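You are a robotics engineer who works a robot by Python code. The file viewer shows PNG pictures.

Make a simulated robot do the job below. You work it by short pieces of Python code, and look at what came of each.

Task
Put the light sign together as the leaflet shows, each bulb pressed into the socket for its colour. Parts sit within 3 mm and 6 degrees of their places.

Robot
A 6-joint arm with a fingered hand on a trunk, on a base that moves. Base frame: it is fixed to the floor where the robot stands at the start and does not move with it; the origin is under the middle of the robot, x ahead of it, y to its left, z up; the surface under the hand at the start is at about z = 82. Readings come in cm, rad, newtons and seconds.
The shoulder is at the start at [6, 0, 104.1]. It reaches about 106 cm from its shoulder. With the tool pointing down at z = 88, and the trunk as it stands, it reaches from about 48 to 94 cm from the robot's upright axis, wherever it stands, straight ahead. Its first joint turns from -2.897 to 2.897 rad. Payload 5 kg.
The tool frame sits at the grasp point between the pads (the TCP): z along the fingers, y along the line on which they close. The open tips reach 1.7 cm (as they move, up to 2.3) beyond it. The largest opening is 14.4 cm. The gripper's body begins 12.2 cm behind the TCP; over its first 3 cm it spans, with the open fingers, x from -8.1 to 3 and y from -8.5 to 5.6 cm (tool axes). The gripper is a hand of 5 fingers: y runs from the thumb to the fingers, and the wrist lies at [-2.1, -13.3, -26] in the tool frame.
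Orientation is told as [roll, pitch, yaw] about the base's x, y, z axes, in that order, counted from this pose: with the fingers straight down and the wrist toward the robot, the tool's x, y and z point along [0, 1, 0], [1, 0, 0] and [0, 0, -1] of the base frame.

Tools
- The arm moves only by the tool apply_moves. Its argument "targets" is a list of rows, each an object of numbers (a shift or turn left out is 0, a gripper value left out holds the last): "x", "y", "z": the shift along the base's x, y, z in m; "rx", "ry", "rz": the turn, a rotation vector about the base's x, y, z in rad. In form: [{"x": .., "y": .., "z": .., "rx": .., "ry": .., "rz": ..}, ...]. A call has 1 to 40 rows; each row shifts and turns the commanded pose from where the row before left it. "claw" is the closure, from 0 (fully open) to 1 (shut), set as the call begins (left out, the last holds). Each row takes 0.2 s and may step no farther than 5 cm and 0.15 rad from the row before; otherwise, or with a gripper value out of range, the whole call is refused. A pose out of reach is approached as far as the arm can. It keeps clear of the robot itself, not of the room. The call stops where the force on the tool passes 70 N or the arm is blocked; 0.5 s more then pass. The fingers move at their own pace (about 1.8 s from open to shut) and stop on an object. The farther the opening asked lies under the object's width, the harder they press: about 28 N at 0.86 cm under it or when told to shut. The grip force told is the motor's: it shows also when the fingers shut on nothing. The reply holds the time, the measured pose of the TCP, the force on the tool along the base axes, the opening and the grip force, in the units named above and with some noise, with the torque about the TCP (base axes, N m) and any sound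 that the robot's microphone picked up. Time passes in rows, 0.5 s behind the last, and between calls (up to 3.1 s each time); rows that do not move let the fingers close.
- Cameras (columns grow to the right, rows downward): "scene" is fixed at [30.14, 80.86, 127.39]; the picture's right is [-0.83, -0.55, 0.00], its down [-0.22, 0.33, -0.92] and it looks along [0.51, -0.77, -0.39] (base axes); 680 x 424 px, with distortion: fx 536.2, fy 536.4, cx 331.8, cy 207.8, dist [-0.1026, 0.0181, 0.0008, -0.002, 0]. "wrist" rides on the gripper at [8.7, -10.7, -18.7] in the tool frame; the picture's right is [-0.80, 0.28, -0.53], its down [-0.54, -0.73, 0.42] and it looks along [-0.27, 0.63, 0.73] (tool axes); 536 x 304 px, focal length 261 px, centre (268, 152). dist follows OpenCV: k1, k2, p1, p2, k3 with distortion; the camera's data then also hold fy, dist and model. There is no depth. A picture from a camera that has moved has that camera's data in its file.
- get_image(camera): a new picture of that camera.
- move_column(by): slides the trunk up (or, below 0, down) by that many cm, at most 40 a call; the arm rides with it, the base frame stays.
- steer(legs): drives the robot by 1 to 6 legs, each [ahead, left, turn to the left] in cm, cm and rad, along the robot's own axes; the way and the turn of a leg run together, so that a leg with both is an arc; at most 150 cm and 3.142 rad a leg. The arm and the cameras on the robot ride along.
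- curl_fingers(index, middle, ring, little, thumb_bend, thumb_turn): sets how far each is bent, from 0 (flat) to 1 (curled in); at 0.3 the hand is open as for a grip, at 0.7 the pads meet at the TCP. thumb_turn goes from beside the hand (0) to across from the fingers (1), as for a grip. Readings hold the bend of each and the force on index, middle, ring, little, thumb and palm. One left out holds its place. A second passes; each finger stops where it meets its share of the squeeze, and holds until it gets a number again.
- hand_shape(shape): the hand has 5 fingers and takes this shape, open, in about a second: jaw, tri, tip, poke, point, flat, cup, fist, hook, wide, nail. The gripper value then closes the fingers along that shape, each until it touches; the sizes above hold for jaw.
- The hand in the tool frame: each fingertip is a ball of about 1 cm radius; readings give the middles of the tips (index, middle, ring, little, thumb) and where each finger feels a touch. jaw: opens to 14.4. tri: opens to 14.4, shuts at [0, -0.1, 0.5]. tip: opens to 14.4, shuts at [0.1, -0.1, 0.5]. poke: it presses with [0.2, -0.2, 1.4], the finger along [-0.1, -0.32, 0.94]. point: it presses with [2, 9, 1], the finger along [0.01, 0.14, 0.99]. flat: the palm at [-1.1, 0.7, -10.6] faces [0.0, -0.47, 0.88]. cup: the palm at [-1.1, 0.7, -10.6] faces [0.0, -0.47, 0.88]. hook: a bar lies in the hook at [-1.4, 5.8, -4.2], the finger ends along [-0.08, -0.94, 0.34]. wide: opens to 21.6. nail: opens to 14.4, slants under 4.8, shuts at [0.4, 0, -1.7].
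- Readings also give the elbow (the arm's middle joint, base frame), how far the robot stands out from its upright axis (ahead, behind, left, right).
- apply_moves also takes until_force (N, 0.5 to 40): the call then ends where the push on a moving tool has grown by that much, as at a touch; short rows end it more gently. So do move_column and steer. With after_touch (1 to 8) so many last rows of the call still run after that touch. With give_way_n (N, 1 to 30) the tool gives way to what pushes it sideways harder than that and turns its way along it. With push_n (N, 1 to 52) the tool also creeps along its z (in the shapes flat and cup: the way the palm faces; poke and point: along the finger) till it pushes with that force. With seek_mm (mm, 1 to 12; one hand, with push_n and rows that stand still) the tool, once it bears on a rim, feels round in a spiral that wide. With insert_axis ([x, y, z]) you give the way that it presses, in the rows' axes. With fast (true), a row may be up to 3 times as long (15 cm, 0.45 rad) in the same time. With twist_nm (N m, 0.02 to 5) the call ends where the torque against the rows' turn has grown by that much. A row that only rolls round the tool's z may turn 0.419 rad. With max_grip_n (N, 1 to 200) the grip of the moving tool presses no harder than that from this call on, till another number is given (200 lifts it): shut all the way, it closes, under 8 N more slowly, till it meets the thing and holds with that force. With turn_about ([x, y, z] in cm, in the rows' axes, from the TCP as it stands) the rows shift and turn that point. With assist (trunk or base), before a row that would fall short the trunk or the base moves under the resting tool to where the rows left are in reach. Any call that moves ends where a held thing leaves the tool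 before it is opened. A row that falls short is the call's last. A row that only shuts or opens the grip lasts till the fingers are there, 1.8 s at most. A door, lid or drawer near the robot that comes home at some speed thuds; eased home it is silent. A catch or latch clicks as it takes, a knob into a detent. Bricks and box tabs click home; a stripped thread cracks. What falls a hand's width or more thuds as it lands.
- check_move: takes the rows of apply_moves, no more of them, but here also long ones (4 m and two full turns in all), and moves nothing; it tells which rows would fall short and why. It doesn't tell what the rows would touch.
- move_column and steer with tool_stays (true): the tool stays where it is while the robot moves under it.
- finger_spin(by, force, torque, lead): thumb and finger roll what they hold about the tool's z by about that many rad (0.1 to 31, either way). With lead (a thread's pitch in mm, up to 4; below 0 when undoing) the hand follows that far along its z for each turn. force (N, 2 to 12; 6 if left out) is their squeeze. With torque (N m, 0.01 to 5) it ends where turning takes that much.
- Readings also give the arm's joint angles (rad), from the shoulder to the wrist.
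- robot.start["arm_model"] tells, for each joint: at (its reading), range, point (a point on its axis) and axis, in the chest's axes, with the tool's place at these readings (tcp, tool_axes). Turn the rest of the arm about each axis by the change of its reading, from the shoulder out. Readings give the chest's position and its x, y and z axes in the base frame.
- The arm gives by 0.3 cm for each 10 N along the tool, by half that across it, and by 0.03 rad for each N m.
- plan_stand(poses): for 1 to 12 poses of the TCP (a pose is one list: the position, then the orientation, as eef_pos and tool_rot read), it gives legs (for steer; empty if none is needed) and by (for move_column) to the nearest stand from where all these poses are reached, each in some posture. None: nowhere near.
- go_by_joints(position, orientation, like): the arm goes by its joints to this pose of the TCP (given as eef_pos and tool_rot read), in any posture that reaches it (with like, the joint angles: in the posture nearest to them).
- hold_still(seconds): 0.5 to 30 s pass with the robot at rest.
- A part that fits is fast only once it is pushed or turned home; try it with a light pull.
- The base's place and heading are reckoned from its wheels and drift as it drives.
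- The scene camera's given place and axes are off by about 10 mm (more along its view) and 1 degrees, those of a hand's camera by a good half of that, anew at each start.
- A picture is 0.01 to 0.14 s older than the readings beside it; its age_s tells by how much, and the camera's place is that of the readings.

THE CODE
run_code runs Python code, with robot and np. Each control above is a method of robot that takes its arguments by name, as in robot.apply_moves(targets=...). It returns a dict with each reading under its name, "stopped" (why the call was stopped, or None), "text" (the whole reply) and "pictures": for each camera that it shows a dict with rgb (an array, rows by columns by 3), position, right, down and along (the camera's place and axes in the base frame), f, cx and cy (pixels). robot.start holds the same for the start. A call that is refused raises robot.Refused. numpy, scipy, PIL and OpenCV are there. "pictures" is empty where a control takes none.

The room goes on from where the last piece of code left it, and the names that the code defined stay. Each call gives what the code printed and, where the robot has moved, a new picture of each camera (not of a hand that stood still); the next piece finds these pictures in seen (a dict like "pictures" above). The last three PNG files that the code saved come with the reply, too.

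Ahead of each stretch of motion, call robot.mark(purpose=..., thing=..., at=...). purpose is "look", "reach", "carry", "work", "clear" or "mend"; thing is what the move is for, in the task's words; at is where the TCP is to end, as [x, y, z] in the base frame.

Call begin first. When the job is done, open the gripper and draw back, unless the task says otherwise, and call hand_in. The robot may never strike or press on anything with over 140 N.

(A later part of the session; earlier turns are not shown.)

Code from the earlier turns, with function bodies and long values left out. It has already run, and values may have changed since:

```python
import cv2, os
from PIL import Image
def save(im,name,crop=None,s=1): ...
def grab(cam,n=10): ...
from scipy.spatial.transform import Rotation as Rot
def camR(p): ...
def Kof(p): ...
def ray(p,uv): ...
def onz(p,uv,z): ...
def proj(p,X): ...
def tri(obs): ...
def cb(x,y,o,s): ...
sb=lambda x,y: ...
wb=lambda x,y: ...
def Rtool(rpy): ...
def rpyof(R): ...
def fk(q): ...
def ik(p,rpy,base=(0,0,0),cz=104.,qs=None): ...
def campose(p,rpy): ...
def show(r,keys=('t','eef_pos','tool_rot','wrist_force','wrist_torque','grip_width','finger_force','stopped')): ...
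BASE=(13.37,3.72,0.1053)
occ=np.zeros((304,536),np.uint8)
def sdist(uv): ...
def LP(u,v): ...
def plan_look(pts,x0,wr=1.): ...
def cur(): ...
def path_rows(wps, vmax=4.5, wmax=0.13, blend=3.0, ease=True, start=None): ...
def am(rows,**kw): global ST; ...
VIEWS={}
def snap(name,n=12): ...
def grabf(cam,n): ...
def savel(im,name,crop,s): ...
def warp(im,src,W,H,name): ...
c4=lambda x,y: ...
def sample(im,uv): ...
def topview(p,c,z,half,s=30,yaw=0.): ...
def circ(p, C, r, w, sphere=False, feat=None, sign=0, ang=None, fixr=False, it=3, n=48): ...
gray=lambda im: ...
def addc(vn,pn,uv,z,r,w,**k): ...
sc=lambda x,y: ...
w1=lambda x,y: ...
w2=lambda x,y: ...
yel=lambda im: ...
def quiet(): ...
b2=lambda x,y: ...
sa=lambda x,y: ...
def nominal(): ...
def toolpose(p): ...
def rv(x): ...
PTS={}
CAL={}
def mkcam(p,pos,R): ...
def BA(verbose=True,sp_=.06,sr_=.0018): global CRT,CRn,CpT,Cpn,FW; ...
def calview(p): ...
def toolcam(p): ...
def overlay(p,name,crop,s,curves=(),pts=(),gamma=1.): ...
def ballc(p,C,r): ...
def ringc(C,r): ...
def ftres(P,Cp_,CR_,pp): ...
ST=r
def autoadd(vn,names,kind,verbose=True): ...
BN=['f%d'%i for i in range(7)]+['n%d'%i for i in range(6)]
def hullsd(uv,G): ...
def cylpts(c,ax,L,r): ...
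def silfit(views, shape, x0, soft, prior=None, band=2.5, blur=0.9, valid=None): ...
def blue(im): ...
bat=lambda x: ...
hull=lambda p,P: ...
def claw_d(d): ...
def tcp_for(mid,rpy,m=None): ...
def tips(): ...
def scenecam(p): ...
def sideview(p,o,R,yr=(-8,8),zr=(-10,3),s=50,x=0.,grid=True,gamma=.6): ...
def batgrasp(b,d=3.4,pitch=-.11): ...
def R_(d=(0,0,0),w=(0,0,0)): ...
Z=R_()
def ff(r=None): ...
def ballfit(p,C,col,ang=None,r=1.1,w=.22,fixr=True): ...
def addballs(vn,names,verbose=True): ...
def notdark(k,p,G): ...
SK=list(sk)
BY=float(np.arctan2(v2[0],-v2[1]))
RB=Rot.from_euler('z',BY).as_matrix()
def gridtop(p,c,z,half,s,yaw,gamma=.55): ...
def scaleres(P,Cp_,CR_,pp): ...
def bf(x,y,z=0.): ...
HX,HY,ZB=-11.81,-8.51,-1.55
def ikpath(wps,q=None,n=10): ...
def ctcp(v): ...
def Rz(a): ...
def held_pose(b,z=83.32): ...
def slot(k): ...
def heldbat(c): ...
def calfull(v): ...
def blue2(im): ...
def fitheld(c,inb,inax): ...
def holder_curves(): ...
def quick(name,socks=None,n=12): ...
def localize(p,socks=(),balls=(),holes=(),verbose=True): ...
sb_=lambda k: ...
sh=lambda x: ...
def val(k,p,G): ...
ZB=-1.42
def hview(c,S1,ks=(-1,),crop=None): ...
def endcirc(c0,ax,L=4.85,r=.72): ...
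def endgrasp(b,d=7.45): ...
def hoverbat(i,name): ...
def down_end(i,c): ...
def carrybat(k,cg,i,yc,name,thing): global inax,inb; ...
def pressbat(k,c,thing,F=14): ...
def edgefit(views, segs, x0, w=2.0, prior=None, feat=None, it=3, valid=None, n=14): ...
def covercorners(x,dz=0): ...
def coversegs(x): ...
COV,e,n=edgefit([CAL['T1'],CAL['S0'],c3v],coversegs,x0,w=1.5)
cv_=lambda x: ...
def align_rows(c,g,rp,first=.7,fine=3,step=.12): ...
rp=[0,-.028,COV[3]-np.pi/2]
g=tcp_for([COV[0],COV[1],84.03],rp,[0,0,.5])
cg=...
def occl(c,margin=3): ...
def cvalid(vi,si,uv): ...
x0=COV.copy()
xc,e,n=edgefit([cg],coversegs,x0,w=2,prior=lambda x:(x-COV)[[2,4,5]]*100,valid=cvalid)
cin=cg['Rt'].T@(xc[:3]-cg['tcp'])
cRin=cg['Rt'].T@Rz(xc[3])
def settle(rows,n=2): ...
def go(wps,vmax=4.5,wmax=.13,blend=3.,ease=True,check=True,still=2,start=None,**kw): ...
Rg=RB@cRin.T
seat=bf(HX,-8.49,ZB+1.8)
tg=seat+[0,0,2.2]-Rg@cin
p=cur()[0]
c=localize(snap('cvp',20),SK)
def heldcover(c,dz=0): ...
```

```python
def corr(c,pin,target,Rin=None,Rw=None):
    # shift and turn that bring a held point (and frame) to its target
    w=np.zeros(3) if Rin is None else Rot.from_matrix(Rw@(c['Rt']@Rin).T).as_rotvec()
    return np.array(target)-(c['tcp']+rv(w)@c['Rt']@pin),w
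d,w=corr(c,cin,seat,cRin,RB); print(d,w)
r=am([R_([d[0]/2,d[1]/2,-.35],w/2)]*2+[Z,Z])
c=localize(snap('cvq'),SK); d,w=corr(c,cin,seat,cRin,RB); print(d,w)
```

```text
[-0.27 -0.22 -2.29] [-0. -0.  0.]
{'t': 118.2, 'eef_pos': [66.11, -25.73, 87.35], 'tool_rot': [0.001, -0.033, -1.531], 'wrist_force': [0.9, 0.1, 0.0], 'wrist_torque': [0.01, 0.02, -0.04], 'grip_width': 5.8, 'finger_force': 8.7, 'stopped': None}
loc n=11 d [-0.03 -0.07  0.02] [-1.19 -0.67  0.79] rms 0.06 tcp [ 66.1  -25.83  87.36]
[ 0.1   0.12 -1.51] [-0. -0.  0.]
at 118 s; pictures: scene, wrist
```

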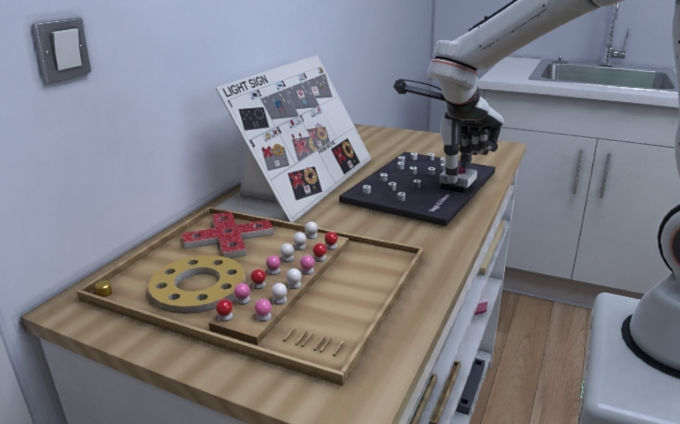

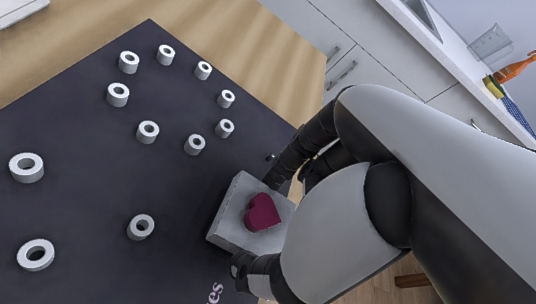

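```python
r=am([R_([.05,.06,-.1])]+[R_([0,0,-.12])]*13,until_force=4); ff()
c=localize(snap('cvr'),SK); d,w=corr(c,cin,seat,cRin,RB); print(d,w)
overlay(c,'a.png',(180,150,310,290),7,[np.array(heldcover(c)),np.array(heldcover(c,-1.8))],[],.6)
```

```text
{'t': 121.3, 'eef_pos': [66.23, -25.79, 86.08], 'tool_rot': [0.001, -0.031, -1.531], 'wrist_force': [-1.4, 1.4, 0.4], 'wrist_torque': [0.03, -0.06, -0.01], 'grip_width': 5.85, 'finger_force': 9.0, 'stopped': "stopped in row 13: the force on the tool changed by as much as was asked; the commanded pose now lies on the row's line, as far along as the tool got"}
{'bend': [0.54, 1.0, 1.0, 1.0, 0.54, 1.0], 'finger forces': [8.1, 0.1, 0.0, 0.1, 9.8, 0.1], 'fingertips': [[-0.09, 3.8, 0.5], [-1.18, -0.33, -8.34], [-3.54, -0.71, -9.42], [-5.23, -0.83, -9.94], [0.04, -4.22, 0.34]], 'touch': [[-0.1, 3.12, 0.43], None, None, None, [-0.05, -3.4, 0.45]]}
EXTRA ['touch: [[-0.1, 3.12, 0.43], -, -, -, [-0.05, -3.4, 0.45]]', "stopped in row 13: the force on the tool changed by as much as was asked; the commanded pose now lies on the row's line, as far along as the tool got"]
loc n=11 d [-0.09 -0.01  0.11] [-1.25 -0.68 -0.38] rms 0.04 tcp [ 66.01 -25.81  86.22]
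[ 0.2   0.1  -0.37] [-0.  0.  0.]
at 121 s; pictures: scene, wrist, a.png
```

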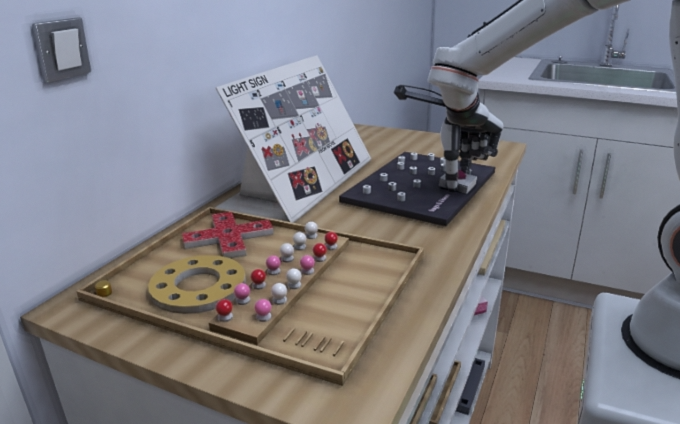

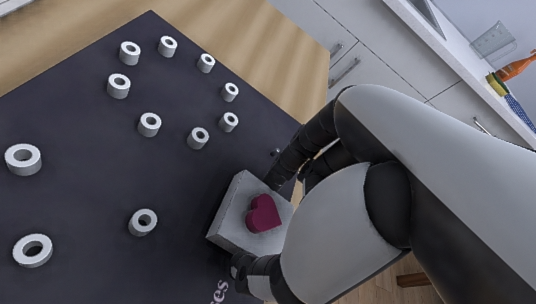

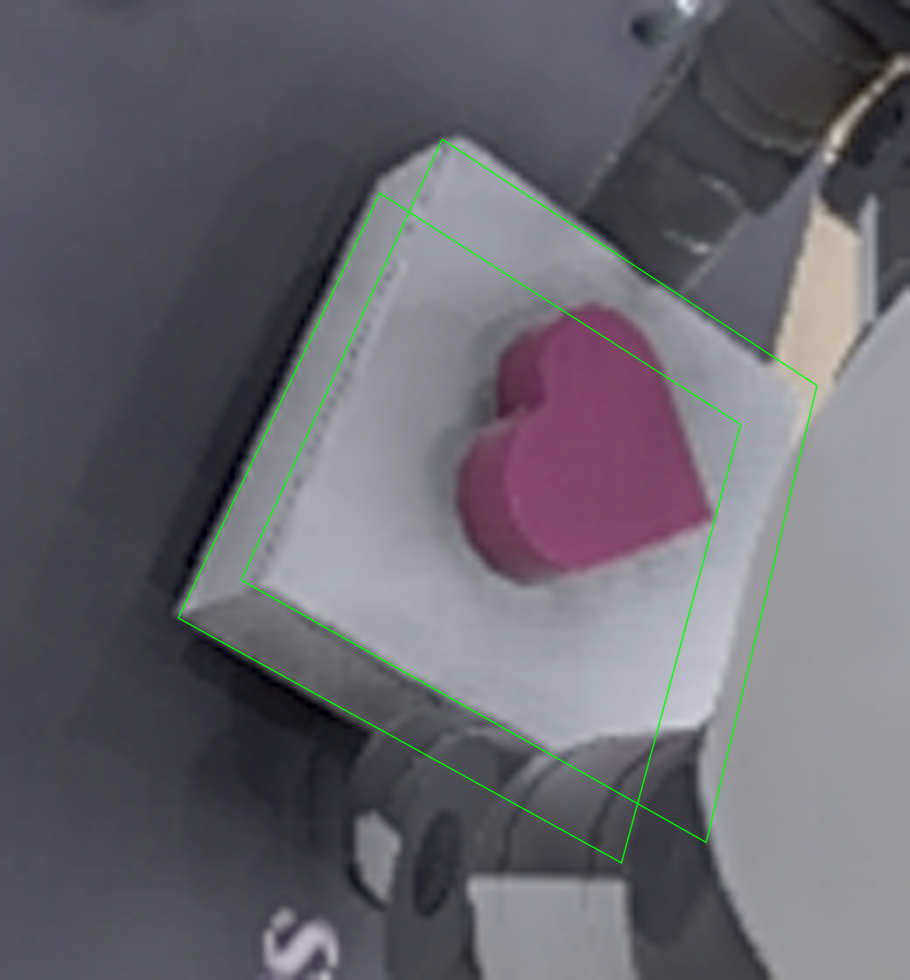

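```python
r=am([R_([.12,.06,0]),R_([.08,.04,-.05])]+[R_([0,0,-.1])]*7,until_force=9); ff()
c=localize(snap('cvs'),SK); d,w=corr(c,cin,seat,cRin,RB); print(d,w); S1=grab('scene',10)
seatc=np.r_[seat,BY,6.38,6.38]
def cvs(): return [np.array(covercorners(seatc)+covercorners(seatc)[:1]),np.array(covercorners(seatc,-1.8)+covercorners(seatc,-1.8)[:1])]
overlay(c,'a.png',(180,150,310,290),7,cvs(),[],.6)
overlay(scenecam(S1),'b.png',(430,150,490,205),16,cvs(),[],.6)
```

```text
{'t': 123.6, 'eef_pos': [66.33, -25.68, 85.69], 'tool_rot': [0.003, -0.031, -1.531], 'wrist_force': [-1.7, 1.0, 7.8], 'wrist_torque': [0.11, 0.01, -0.03], 'grip_width': 5.85, 'finger_force': 9.1, 'stopped': None}
{'bend': [0.54, 1.0, 1.0, 1.0, 0.53, 1.0], 'finger forces': [8.5, 0.0, 0.1, 0.1, 12.3, 0.0], 'fingertips': [[-0.09, 3.8, 0.5], [-1.18, -0.33, -8.34], [-3.54, -0.71, -9.42], [-5.23, -0.83, -9.94], [-0.11, -4.24, 0.42]], 'touch': [[-0.06, 3.07, 0.55], None, None, None, [0.02, -3.59, 0.6]], 'heard': 'snap'}
EXTRA ['touch: [[-0.06, 3.07, 0.55], -, -, -, [0.02, -3.59, 0.6]]', 'heard: snap']
loc n=11 d [ 0.02 -0.07  0.06] [-1.18 -0.6   0.48] rms 0.07 tcp [ 66.27 -25.78  85.82]
[-0.07  0.07  0.03] [-0.  0.  0.]
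at 124 s; pictures: scene, wrist, a.png, b.png
```

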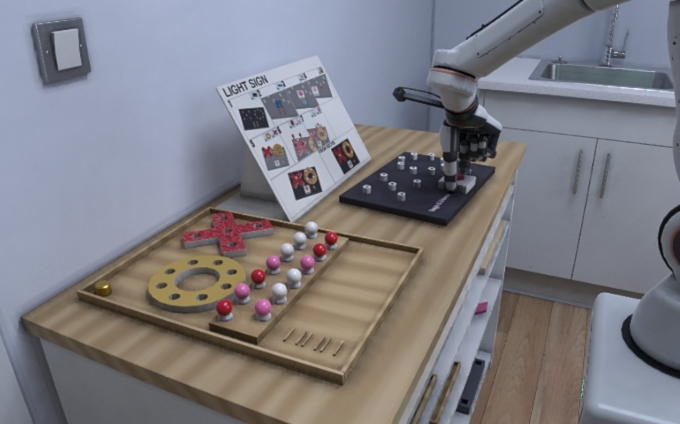

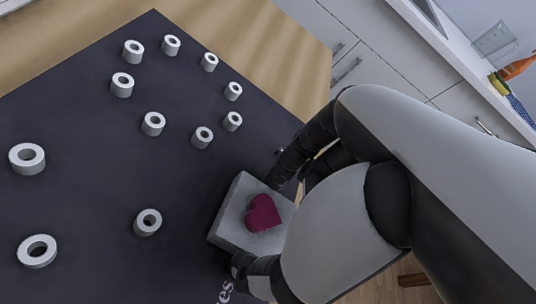

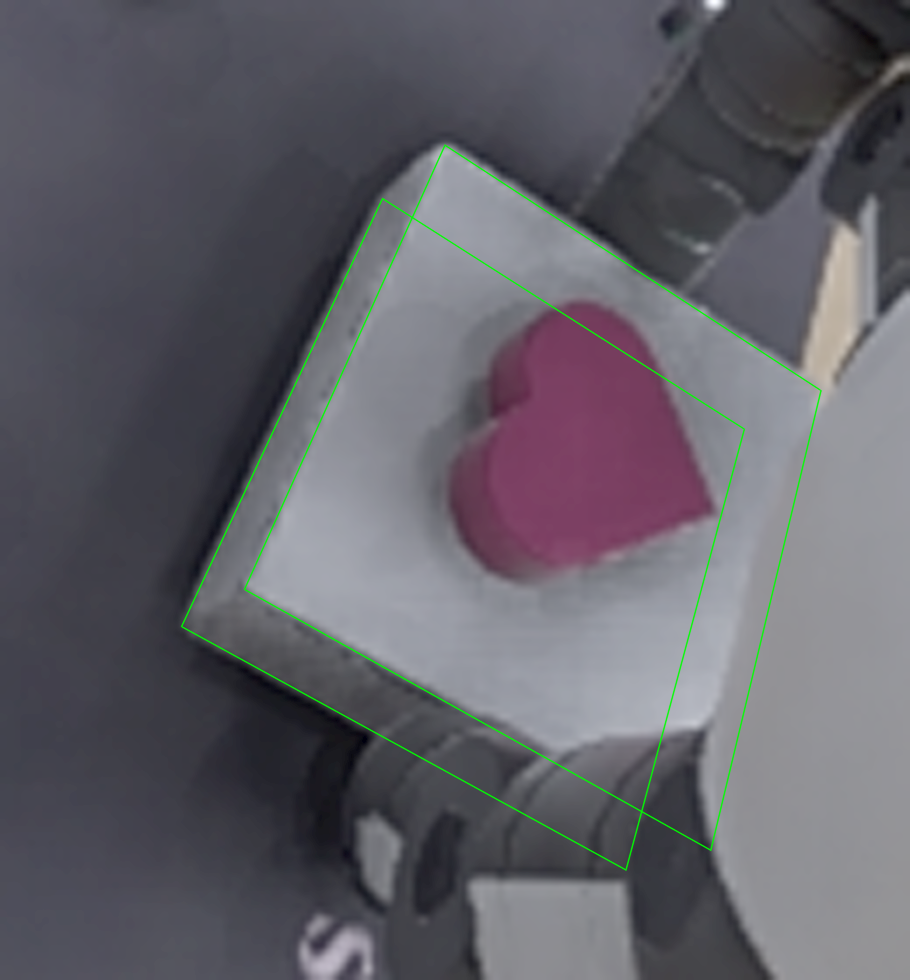

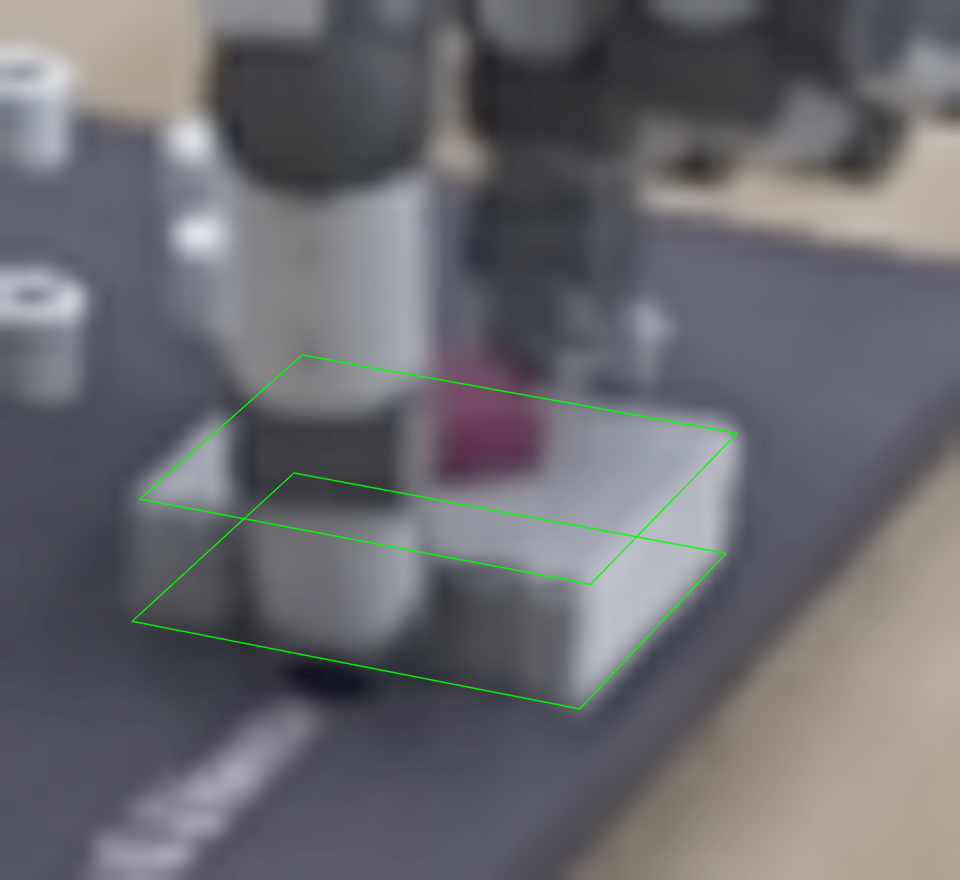

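```python
k0=onz(CAL['T2'],(322,16),83.4); print(k0)
def gold(im):
    return im
ims=[]
for v,s in (('S0',14),('W2',24),('T2',16),('H1',20)):
    p=CAL[v];u=proj(p,k0).astype(int);h=int(200/s)
    a=overlay(p,None,(u[0]-h,max(u[1]-h,0),u[0]+h,max(u[1]-h,0)+2*h),200/h,[],[k0]);ims.append(a[:400,:400]);print(v,u,h)
Image.fromarray(np.hstack(ims)).save('a.png')
Image.fromarray(np.hstack([gridtop(CAL[v],k0,84.05,(5,5),50,.14,1) for v in ('S0','W2','T2')])).save('b.png')
s0=bf(-11.8,-17.0,-.6)
ims=[]
cs=[CAL['B1'],CAL['H2'],localize(VIEWS['hold8'],SK,verbose=False),CAL['S0']]
for p in cs:
    u=proj(p,s0).astype(int);h=10
    ims.append(overlay(p,None,(u[0]-h,u[1]-h,u[0]+h,u[1]+h),20,[ringc(bf(-11.8,-17.0,z),.3) for z in (ZB,ZB+1.2)],[],.6))
Image.fromarray(np.hstack(ims)).save('c.png')
```

```text
[99.49 41.57 83.4 ]
S0 [101 288] 14
W2 [229  74] 8
T2 [322  16] 12
H1 [241  21] 10
at 124 s; pictures: a.png, b.png, c.png
```

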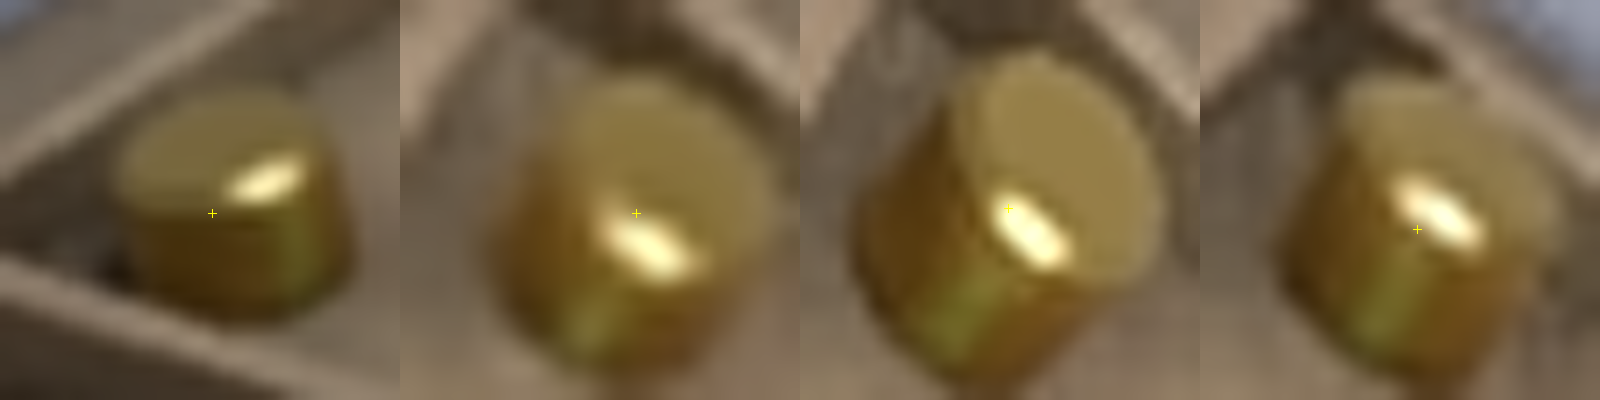

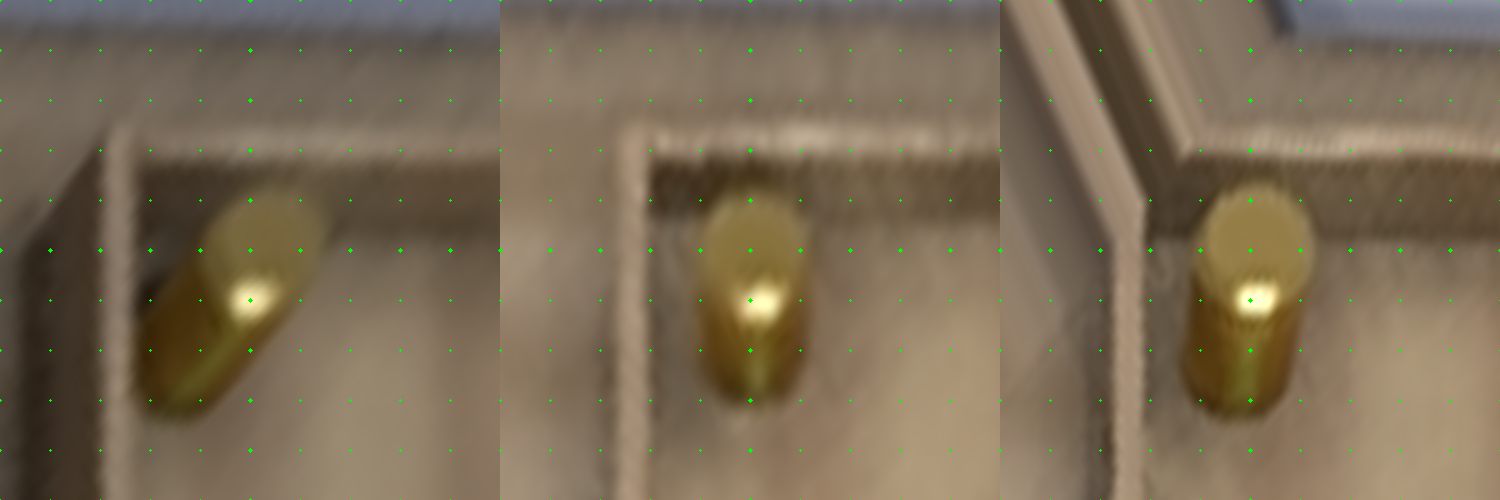

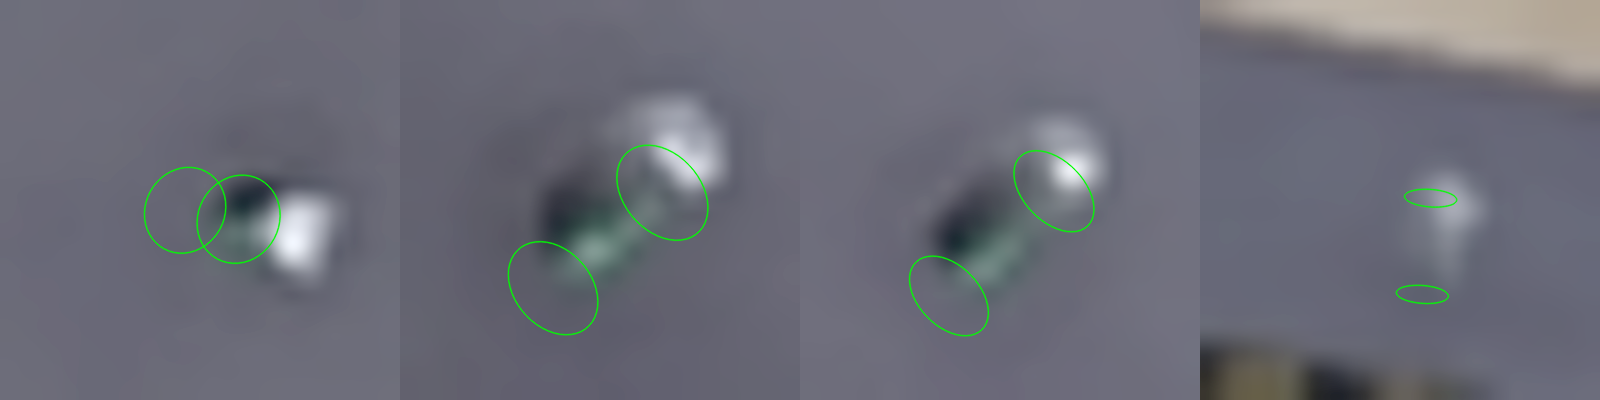

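```python
def goldm(im):
    c=(im[...,0]+im[...,1]-2*im[...,2])/(im.sum(2)+1); return np.clip((c-.27)/.25,0,1)
kn=lambda x: cylpts(np.array([x[0],x[1],(x[2]+82.68)/2]),[0,0,1],x[2]-82.68,x[3])
def circsegs(c,r,n=12,a0=0,a1=2*np.pi):
    t=np.linspace(a0,a1,n+1);P=np.array(c)+r*np.c_[np.cos(t),np.sin(t),0*t];return list(zip(P[:-1],P[1:]))
KN=np.array([99.5,41.4,84.25,1.1])
ims=[]
for v,s in (('S0',14),('W2',24),('T2',16),('H1',20)):
    p=CAL[v];u=proj(p,k0).astype(int);h=int(200/s)
    a=overlay(p,None,(u[0]-h,max(u[1]-h,0),u[0]+h,max(u[1]-h,0)+2*h),200/h,[ringc(KN[:3],KN[3]),ringc([KN[0],KN[1],82.68],KN[3])],[]);ims.append(a[:400,:400])
Image.fromarray(np.hstack(ims)).save('a.png')
print('table corner',tri([(CAL['S0'],(22,319)),(CAL['W2'],w2(611,33)),(CAL['W1'],w1(570,208))]))
for z in (82.2,): Image.fromarray(np.hstack([gridtop(CAL[v],KN[:3]+Rz(.14)@[4,0,0],z,(6,6),40,.14,1) for v in ('S0','W2','H1')])).save('b.png')
ob=[]
for p,uv in zip(cs,[(295,232),(677-400,145),(1062-800,155),(1452-1200,203)]):
    u=proj(p,s0).astype(int);ob.append((p,cb(*uv,(u[0]-10,u[1]-10),20)))
SH,e=tri(ob); print(SH,RB.T@(SH-PTS['XC']),e)
for cz in (97.25,102):
  for y,pt in ((.41,-.1),(.3,-.1),(.3,-.2),(.14,-.15)):
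    print(cz,y,pt,*ik(KN[:3]+Rz(y)@[-.6,0,1.0],[0,pt,y],BASE,cz,[-.3,1,0,.7,-.2,.9,-.3]))
```

```text
table corner (array([106.14,  52.2 ,  81.6 ]), [array([-1.7, -1.6]), array([-0.2,  0.5]), array([-0.3,  0.8])])
[ 66.46 -34.71  84.98] [-11.85 -17.55  -0.44] [array([0.2, 0.3]), array([-0. ,  0.1]), array([-0. ,  0.3]), array([-0.2, -0.1])]
97.25 0.41 -0.1 [-0.3   0.95  0.    0.84 -0.18  0.71 -0.18] 0.0
97.25 0.3 -0.1 [-0.33  0.94  0.    0.85 -0.34  0.71  0.05] 0.0
97.25 0.3 -0.2 [-0.33  0.86  0.    1.04 -0.38  0.48  0.21] 0.0
97.25 0.14 -0.15 [-0.37  0.91  0.    0.93 -0.62  0.68  0.44] 0.0
102 0.41 -0.1 [-0.3   0.98  0.    0.9  -0.15  0.6  -0.15] 0.0
102 0.3 -0.1 [-0.33  0.98  0.    0.9  -0.34  0.61  0.1 ] 0.0
102 0.3 -0.2 [-0.33  0.9   0.    1.08 -0.42  0.39  0.3 ] 0.0
102 0.14 -0.15 [-0.37  0.95  0.    0.97 -0.66  0.59  0.54] 0.0
at 124 s; pictures: a.png, b.png
```

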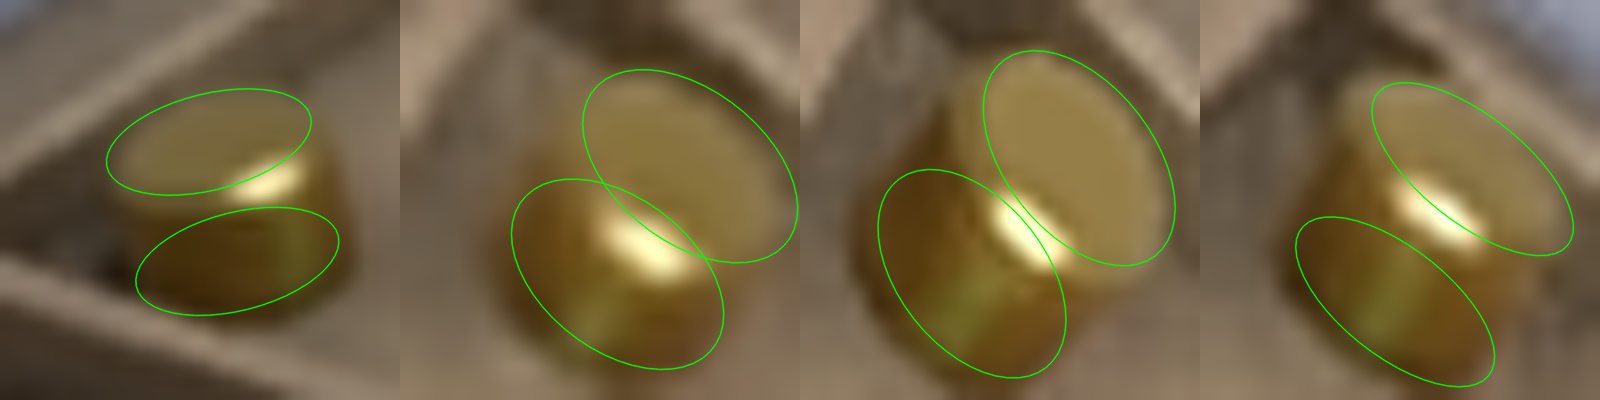

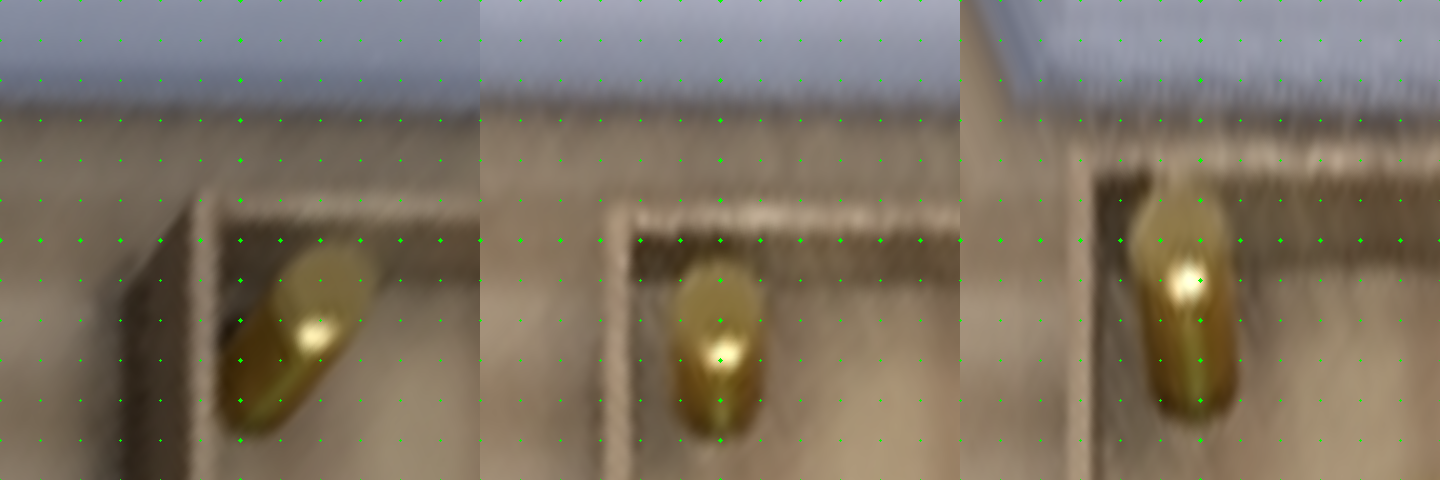

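```python
KN=np.array([99.27,41.4,84.25,1.2]); KY=.25; ku=Rz(KY)[:,0]
robot.mark(purpose='clear',thing='battery cover',at=(cur()[0]+[0,0,4]).tolist())
r=am([R_([0,0,.15]),Z,R_([0,0,1.2]),R_([0,0,2.5])],claw=claw_d(9.3))
rp=[0,-.07,KY]; dK=5.2
hook=np.r_[(KN[:3]+ku*1.85)[:2],84.95]; g=hook-Rtool(rp)@np.array([0,dK/2-.05,.55]); print(g)
robot.mark(purpose='reach',thing='knob',at=g.tolist())
r=go([([72,-10,92],[0,-.04,-1.15]),(g+[-5,-5,6],[0,-.07,KY-.1]),(g+[0,0,2.0],rp)],claw=claw_d(dK),blend=6,wmax=.14); ff()
K1=snap('knh',20); c=localize(K1,balls=BN); S1=grab('scene',10)
kc=lambda k:[ringc(k[:3],k[3]),ringc([k[0],k[1],82.68],k[3])]
overlay(c,'a.png',(170,130,330,304),6,kc(KN),[c['tcp']+c['Rt']@np.array(ST['fingertips'][k]) for k in (0,4)],.8); print(g-c['tcp'])
overlay(scenecam(S1),'b.png',(40,190,190,320),7,kc(KN),tips(),.8)
```

```text
{'t': 124.8, 'eef_pos': [66.2, -25.72, 89.23], 'tool_rot': [0.002, -0.035, -1.529], 'wrist_force': [0.9, -0.1, 0.1], 'wrist_torque': [0.0, 0.01, -0.01], 'grip_width': 7.07, 'finger_force': 0.1, 'stopped': None}
[98.56 41.22 85.32]
{'t': 129.9, 'eef_pos': [98.43, 41.39, 87.55], 'tool_rot': [-0.005, -0.071, 0.254], 'wrist_force': [-0.2, 0.4, -0.1], 'wrist_torque': [0.0, -0.01, -0.01], 'grip_width': 3.08, 'finger_force': 0.0, 'stopped': None}
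{'bend': [0.61, 0.93, 0.95, 0.96, 0.62, 1.0], 'finger forces': [0.1, 0.0, 0.0, 0.0, 0.1, 0.1], 'fingertips': [[0.09, 2.45, 0.58], [-1.17, -0.49, -6.71], [-3.45, -0.9, -7.83], [-5.16, -1.09, -8.77], [0.04, -2.7, 0.35]]}
EXTRA ['mean force: [0.11, 0.43, 0.23]']
no features
[ 0.12 -0.16 -2.28]
at 130 s; pictures: scene, wrist, a.png, b.png
```

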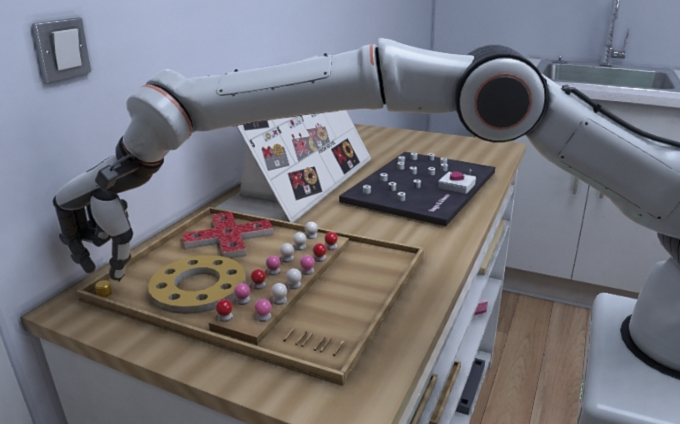

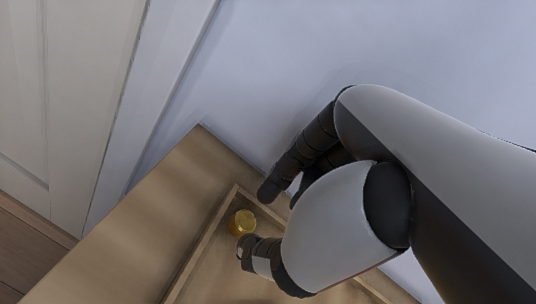

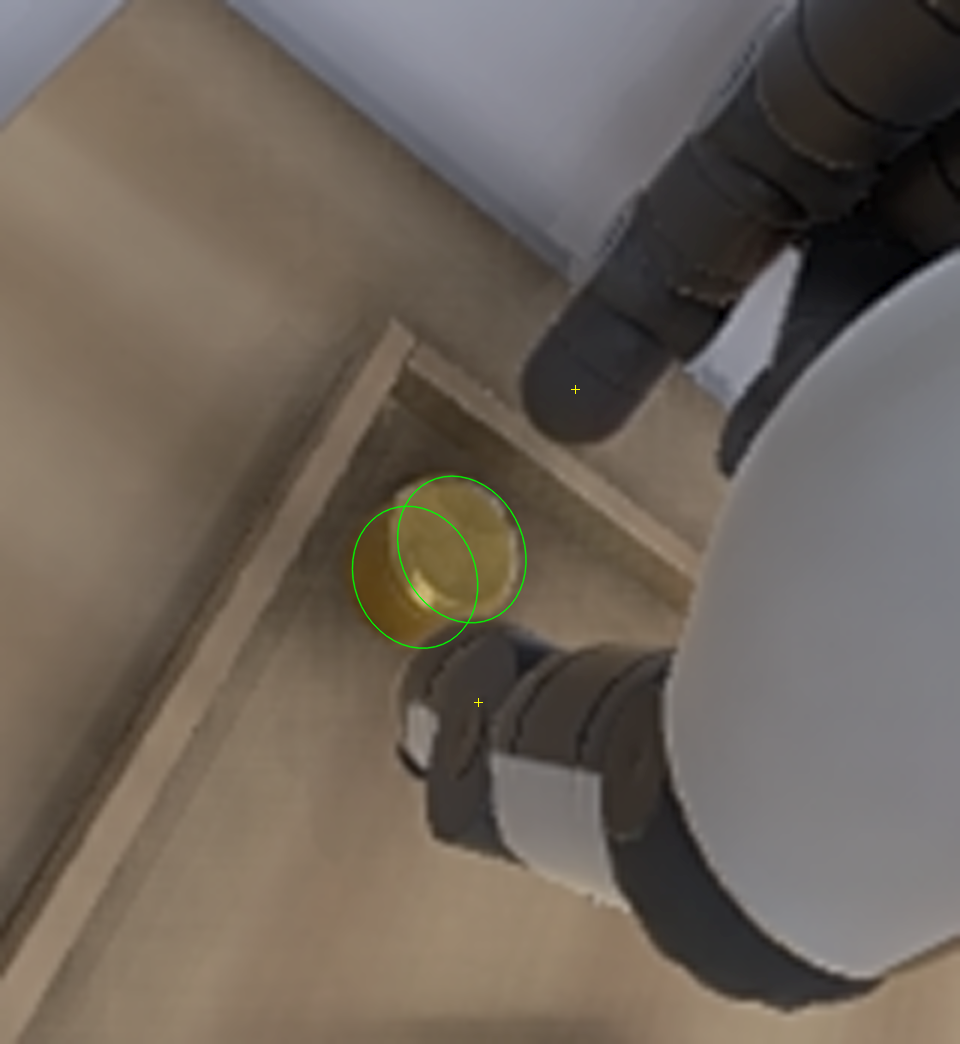

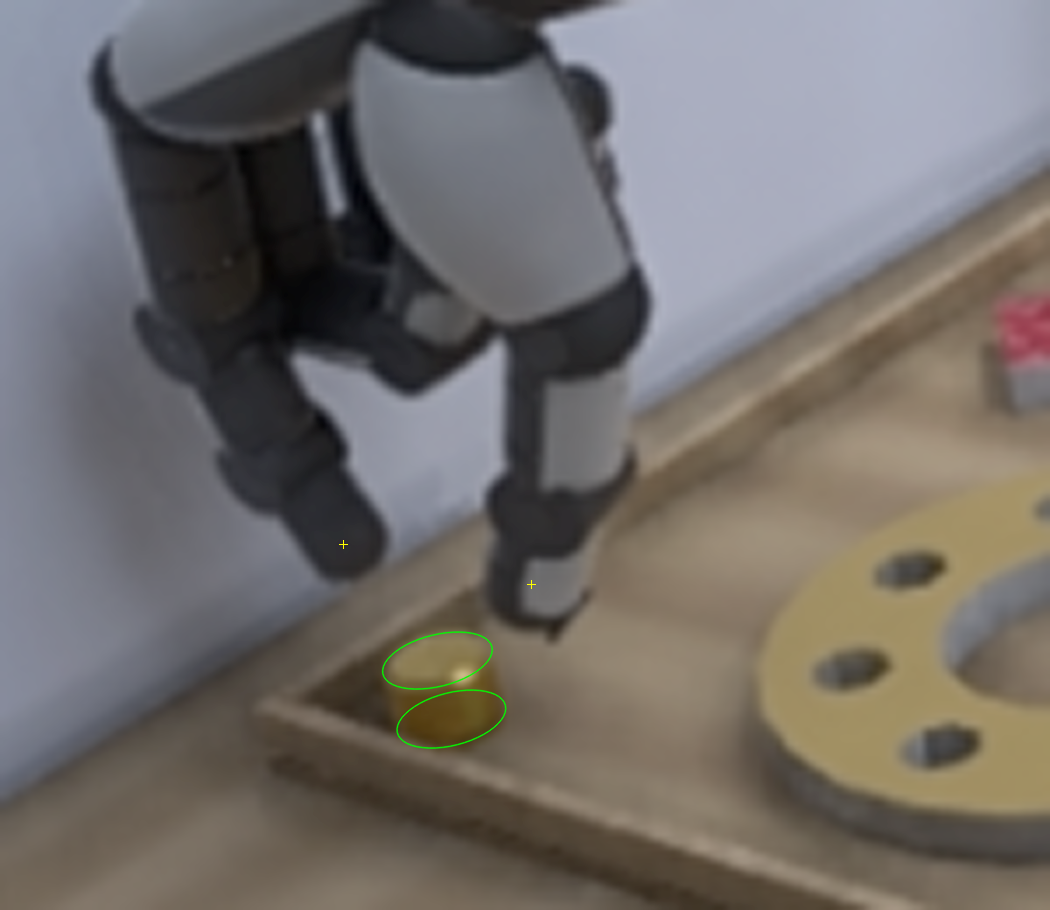

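```python
Ck,rk,e=circ(c,KN[:3],1.0,.25,feat=gray,sign=0); print(Ck,rk,e)
Image.fromarray(np.hstack([gridtop(c,KN,z,(3.5,3.5),90,.14,.8) for z in (84.05,84.25)])).save('a.png')
```

```text
[99.19 41.53 84.25] 1.1989548584136922 0.011857693922987078
at 130 s; pictures: a.png
```

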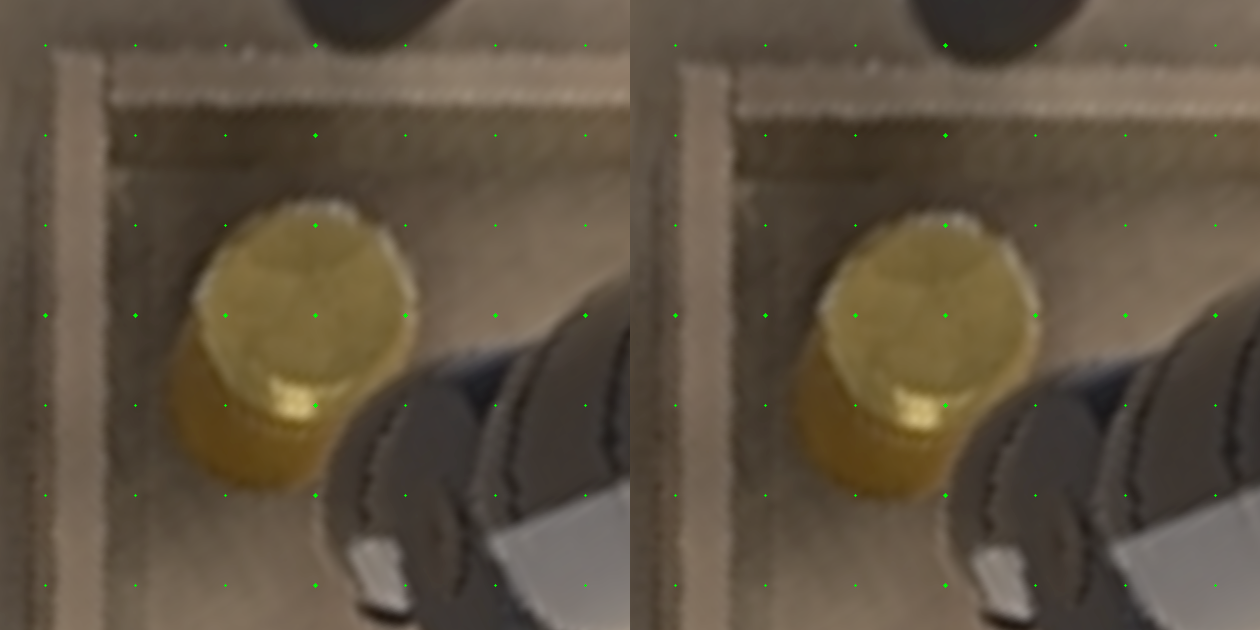

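```python
KN[:2]=[99.22,41.52]
hook=np.r_[(KN[:3]+ku*1.8)[:2],84.85]; g=hook-Rtool(rp)@np.array([.07,2.5,.58]); print(g-c['tcp'])
r=am(align_rows(c,g-[0,0,.12],rp,fine=6,step=.1),until_force=1.5); ff(); print(tips())
```

```text
[ 0.09 -0.11 -2.34]
{'t': 132.4, 'eef_pos': [98.52, 41.12, 85.03], 'tool_rot': [0.003, -0.066, 0.253], 'wrist_force': [-0.1, 0.6, 0.3], 'wrist_torque': [-0.02, -0.01, -0.03], 'grip_width': 3.08, 'finger_force': 0.0, 'stopped': None}
{'bend': [0.61, 0.93, 0.95, 0.96, 0.62, 1.0], 'finger forces': [0.0, 0.1, 0.0, 0.0, 0.0, 0.0], 'fingertips': [[0.09, 2.45, 0.58], [-1.17, -0.49, -6.71], [-3.45, -0.9, -7.83], [-5.16, -1.09, -8.77], [0.04, -2.7, 0.35]]}
(array([100.9 ,  41.83,  84.61]), array([95.92, 40.49, 84.5 ]))
at 132 s; pictures: scene, wrist
```

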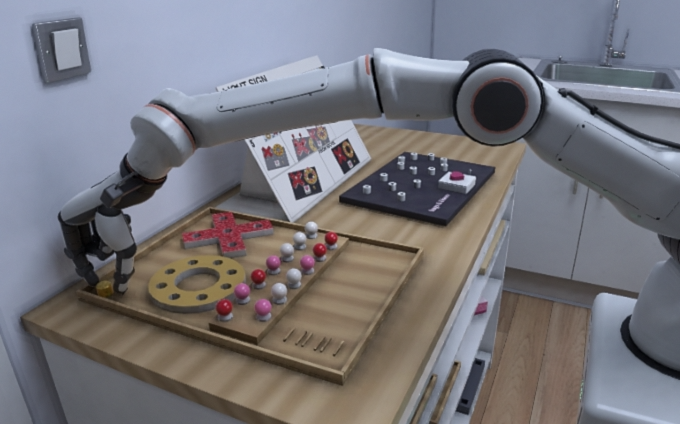

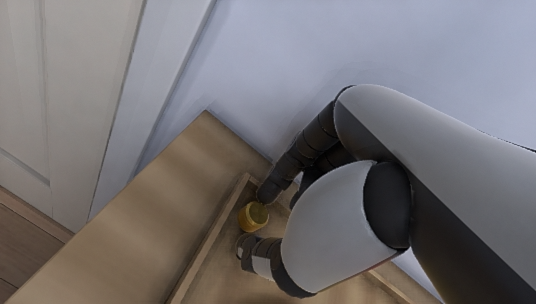

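```python
robot.mark(purpose='work',thing='knob',at=(cur()[0]-2.1*ku).tolist())
r=am([R_(-ku*s+[0,0,-.02]) for s in (.25,.4,.45,.45,.35,.2)],until_force=6); ff(); print(tips())
c=calview(snap('knd',16)); k1=KN.copy(); k1[:3]-=ku*2.0
Ck,rk,e=circ(c,k1[:3]-[0,0,.05],1.18,.45,feat=gray,sign=0); print(Ck,rk,e)
overlay(c,'a.png',(200,160,310,280),8,kc(np.r_[Ck,1.2]),[c['tcp']+c['Rt']@np.array(ST['fingertips'][k]) for k in (0,4)],.7)
```

```text
{'t': 134.1, 'eef_pos': [96.67, 40.63, 84.77], 'tool_rot': [0.003, -0.066, 0.253], 'wrist_force': [0.6, 0.1, -0.6], 'wrist_torque': [0.05, -0.01, 0.02], 'grip_width': 3.08, 'finger_force': 0.1, 'stopped': None}
{'bend': [0.61, 0.93, 0.95, 0.96, 0.62, 1.0], 'finger forces': [0.0, 0.0, 0.0, 0.0, 0.1, 0.0], 'fingertips': [[0.09, 2.45, 0.58], [-1.17, -0.49, -6.71], [-3.45, -0.9, -7.83], [-5.16, -1.09, -8.77], [0.04, -2.7, 0.35]]}
(array([99.05, 41.34, 84.35]), array([94.07, 40.  , 84.24]))
[97.17 40.9  84.2 ] 1.0026745525768492 0.019117920099286367
at 134 s; pictures: scene, wrist, a.png
```

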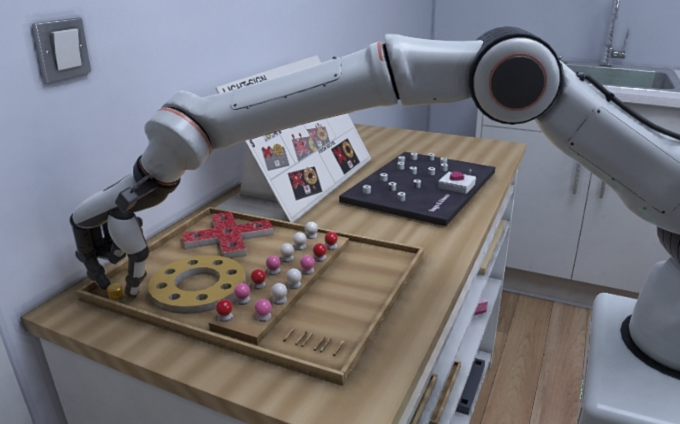

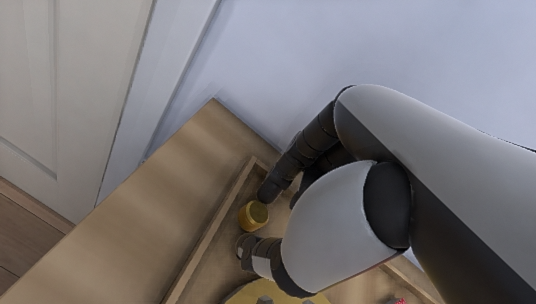

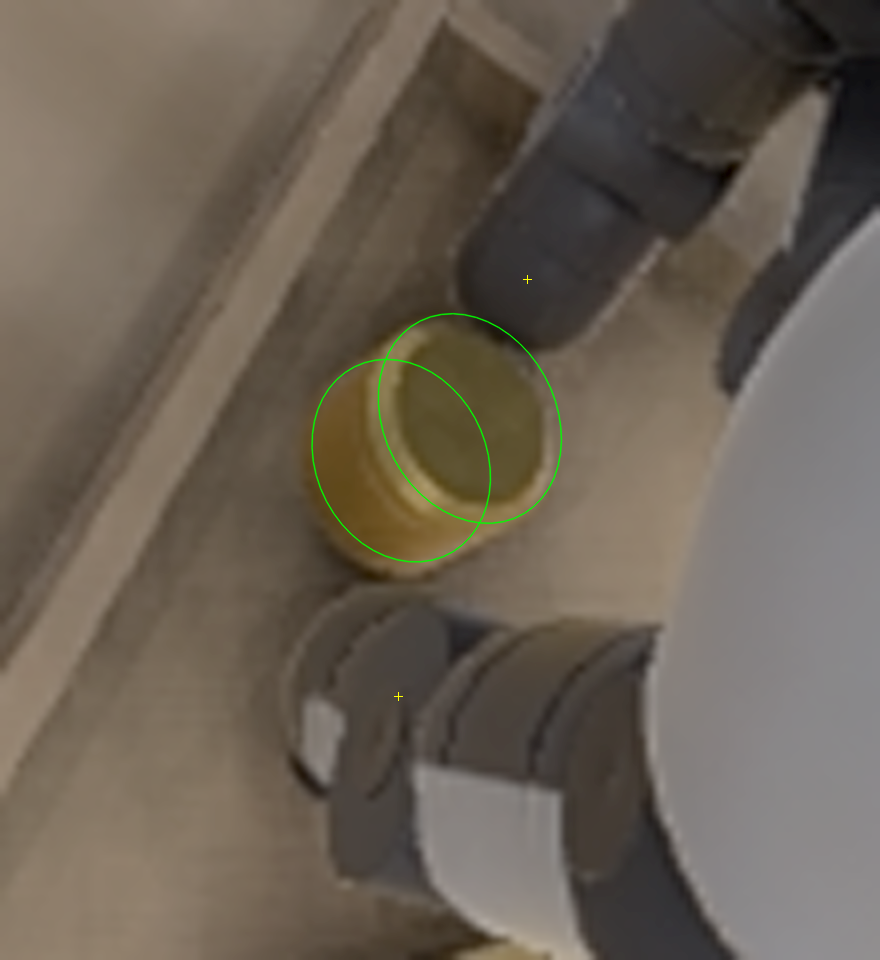

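```python
KN[:3]=[97.08,40.92,84.28]
rp=[0,-.04,KY]; g=np.r_[KN[:2],83.97]-Rtool(rp)@np.array([.06,-.06,.47]); d=g-c['tcp']; w=Rot.from_matrix(Rtool(rp)@c['Rt'].T).as_rotvec(); print(g,d)
robot.mark(purpose='reach',thing='knob',at=g.tolist())
r=am([R_([d[0]*.6,d[1]*.6,0],w/2),R_([d[0]*.3,d[1]*.3,d[2]*.4],w/2),R_([0,0,d[2]*.3]),R_([0,0,d[2]*.3])],until_force=2.5); ff(); print(tips())
r=am([Z,Z,Z],claw=1.0,max_grip_n=7); ff()
cg=calview(snap('kng',16)); Ck,rk,e=circ(cg,KN[:3],1.0,.3,feat=gray,sign=0); print(Ck,rk,e)
overlay(cg,'a.png',(200,160,310,280),8,kc(np.r_[Ck,1.2]),[],.7)
```

```text
[97.13 40.87 84.44] [ 0.52  0.29 -0.34]
{'t': 135.2, 'eef_pos': [97.17, 40.83, 84.48], 'tool_rot': [0.0, -0.037, 0.243], 'wrist_force': [-1.6, 0.3, 0.6], 'wrist_torque': [-0.01, 0.0, 0.01], 'grip_width': 3.08, 'finger_force': 0.1, 'stopped': None}
{'bend': [0.61, 0.93, 0.95, 0.96, 0.62, 1.0], 'finger forces': [0.0, 0.1, 0.1, 0.0, 0.2, 0.0], 'fingertips': [[0.09, 2.45, 0.58], [-1.17, -0.49, -6.71], [-3.45, -0.9, -7.83], [-5.16, -1.09, -8.77], [0.04, -2.7, 0.35]]}
(array([99.55, 41.51, 83.99]), array([94.55, 40.22, 84.03]))
{'t': 136.9, 'eef_pos': [97.17, 40.83, 84.5], 'tool_rot': [0.0, -0.037, 0.243], 'wrist_force': [-0.5, 0.6, 0.1], 'wrist_torque': [0.04, -0.01, 0.02], 'grip_width': 2.01, 'finger_force': 6.8, 'stopped': None}
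{'bend': [0.64, 0.99, 1.0, 1.0, 0.65, 1.0], 'finger forces': [6.1, 0.1, 0.0, 0.1, 6.1, 0.1], 'fingertips': [[0.1, 2.11, 0.62], [-1.13, -0.53, -7.92], [-3.51, -0.86, -8.98], [-5.18, -0.89, -9.79], [-0.04, -2.01, 0.47]], 'touch': [[0.15, 1.25, 0.53], None, None, None, [-0.09, -1.07, 0.39]]}
EXTRA ['mean force: [-0.25, -0.2, 0.34]', 'touch: [[0.15, 1.25, 0.53], -, -, -, [-0.09, -1.07, 0.39]]']
[97.3  40.93 84.28] 0.9953856979590792 0.015092526654116253
at 137 s; pictures: scene, wrist, a.png
```

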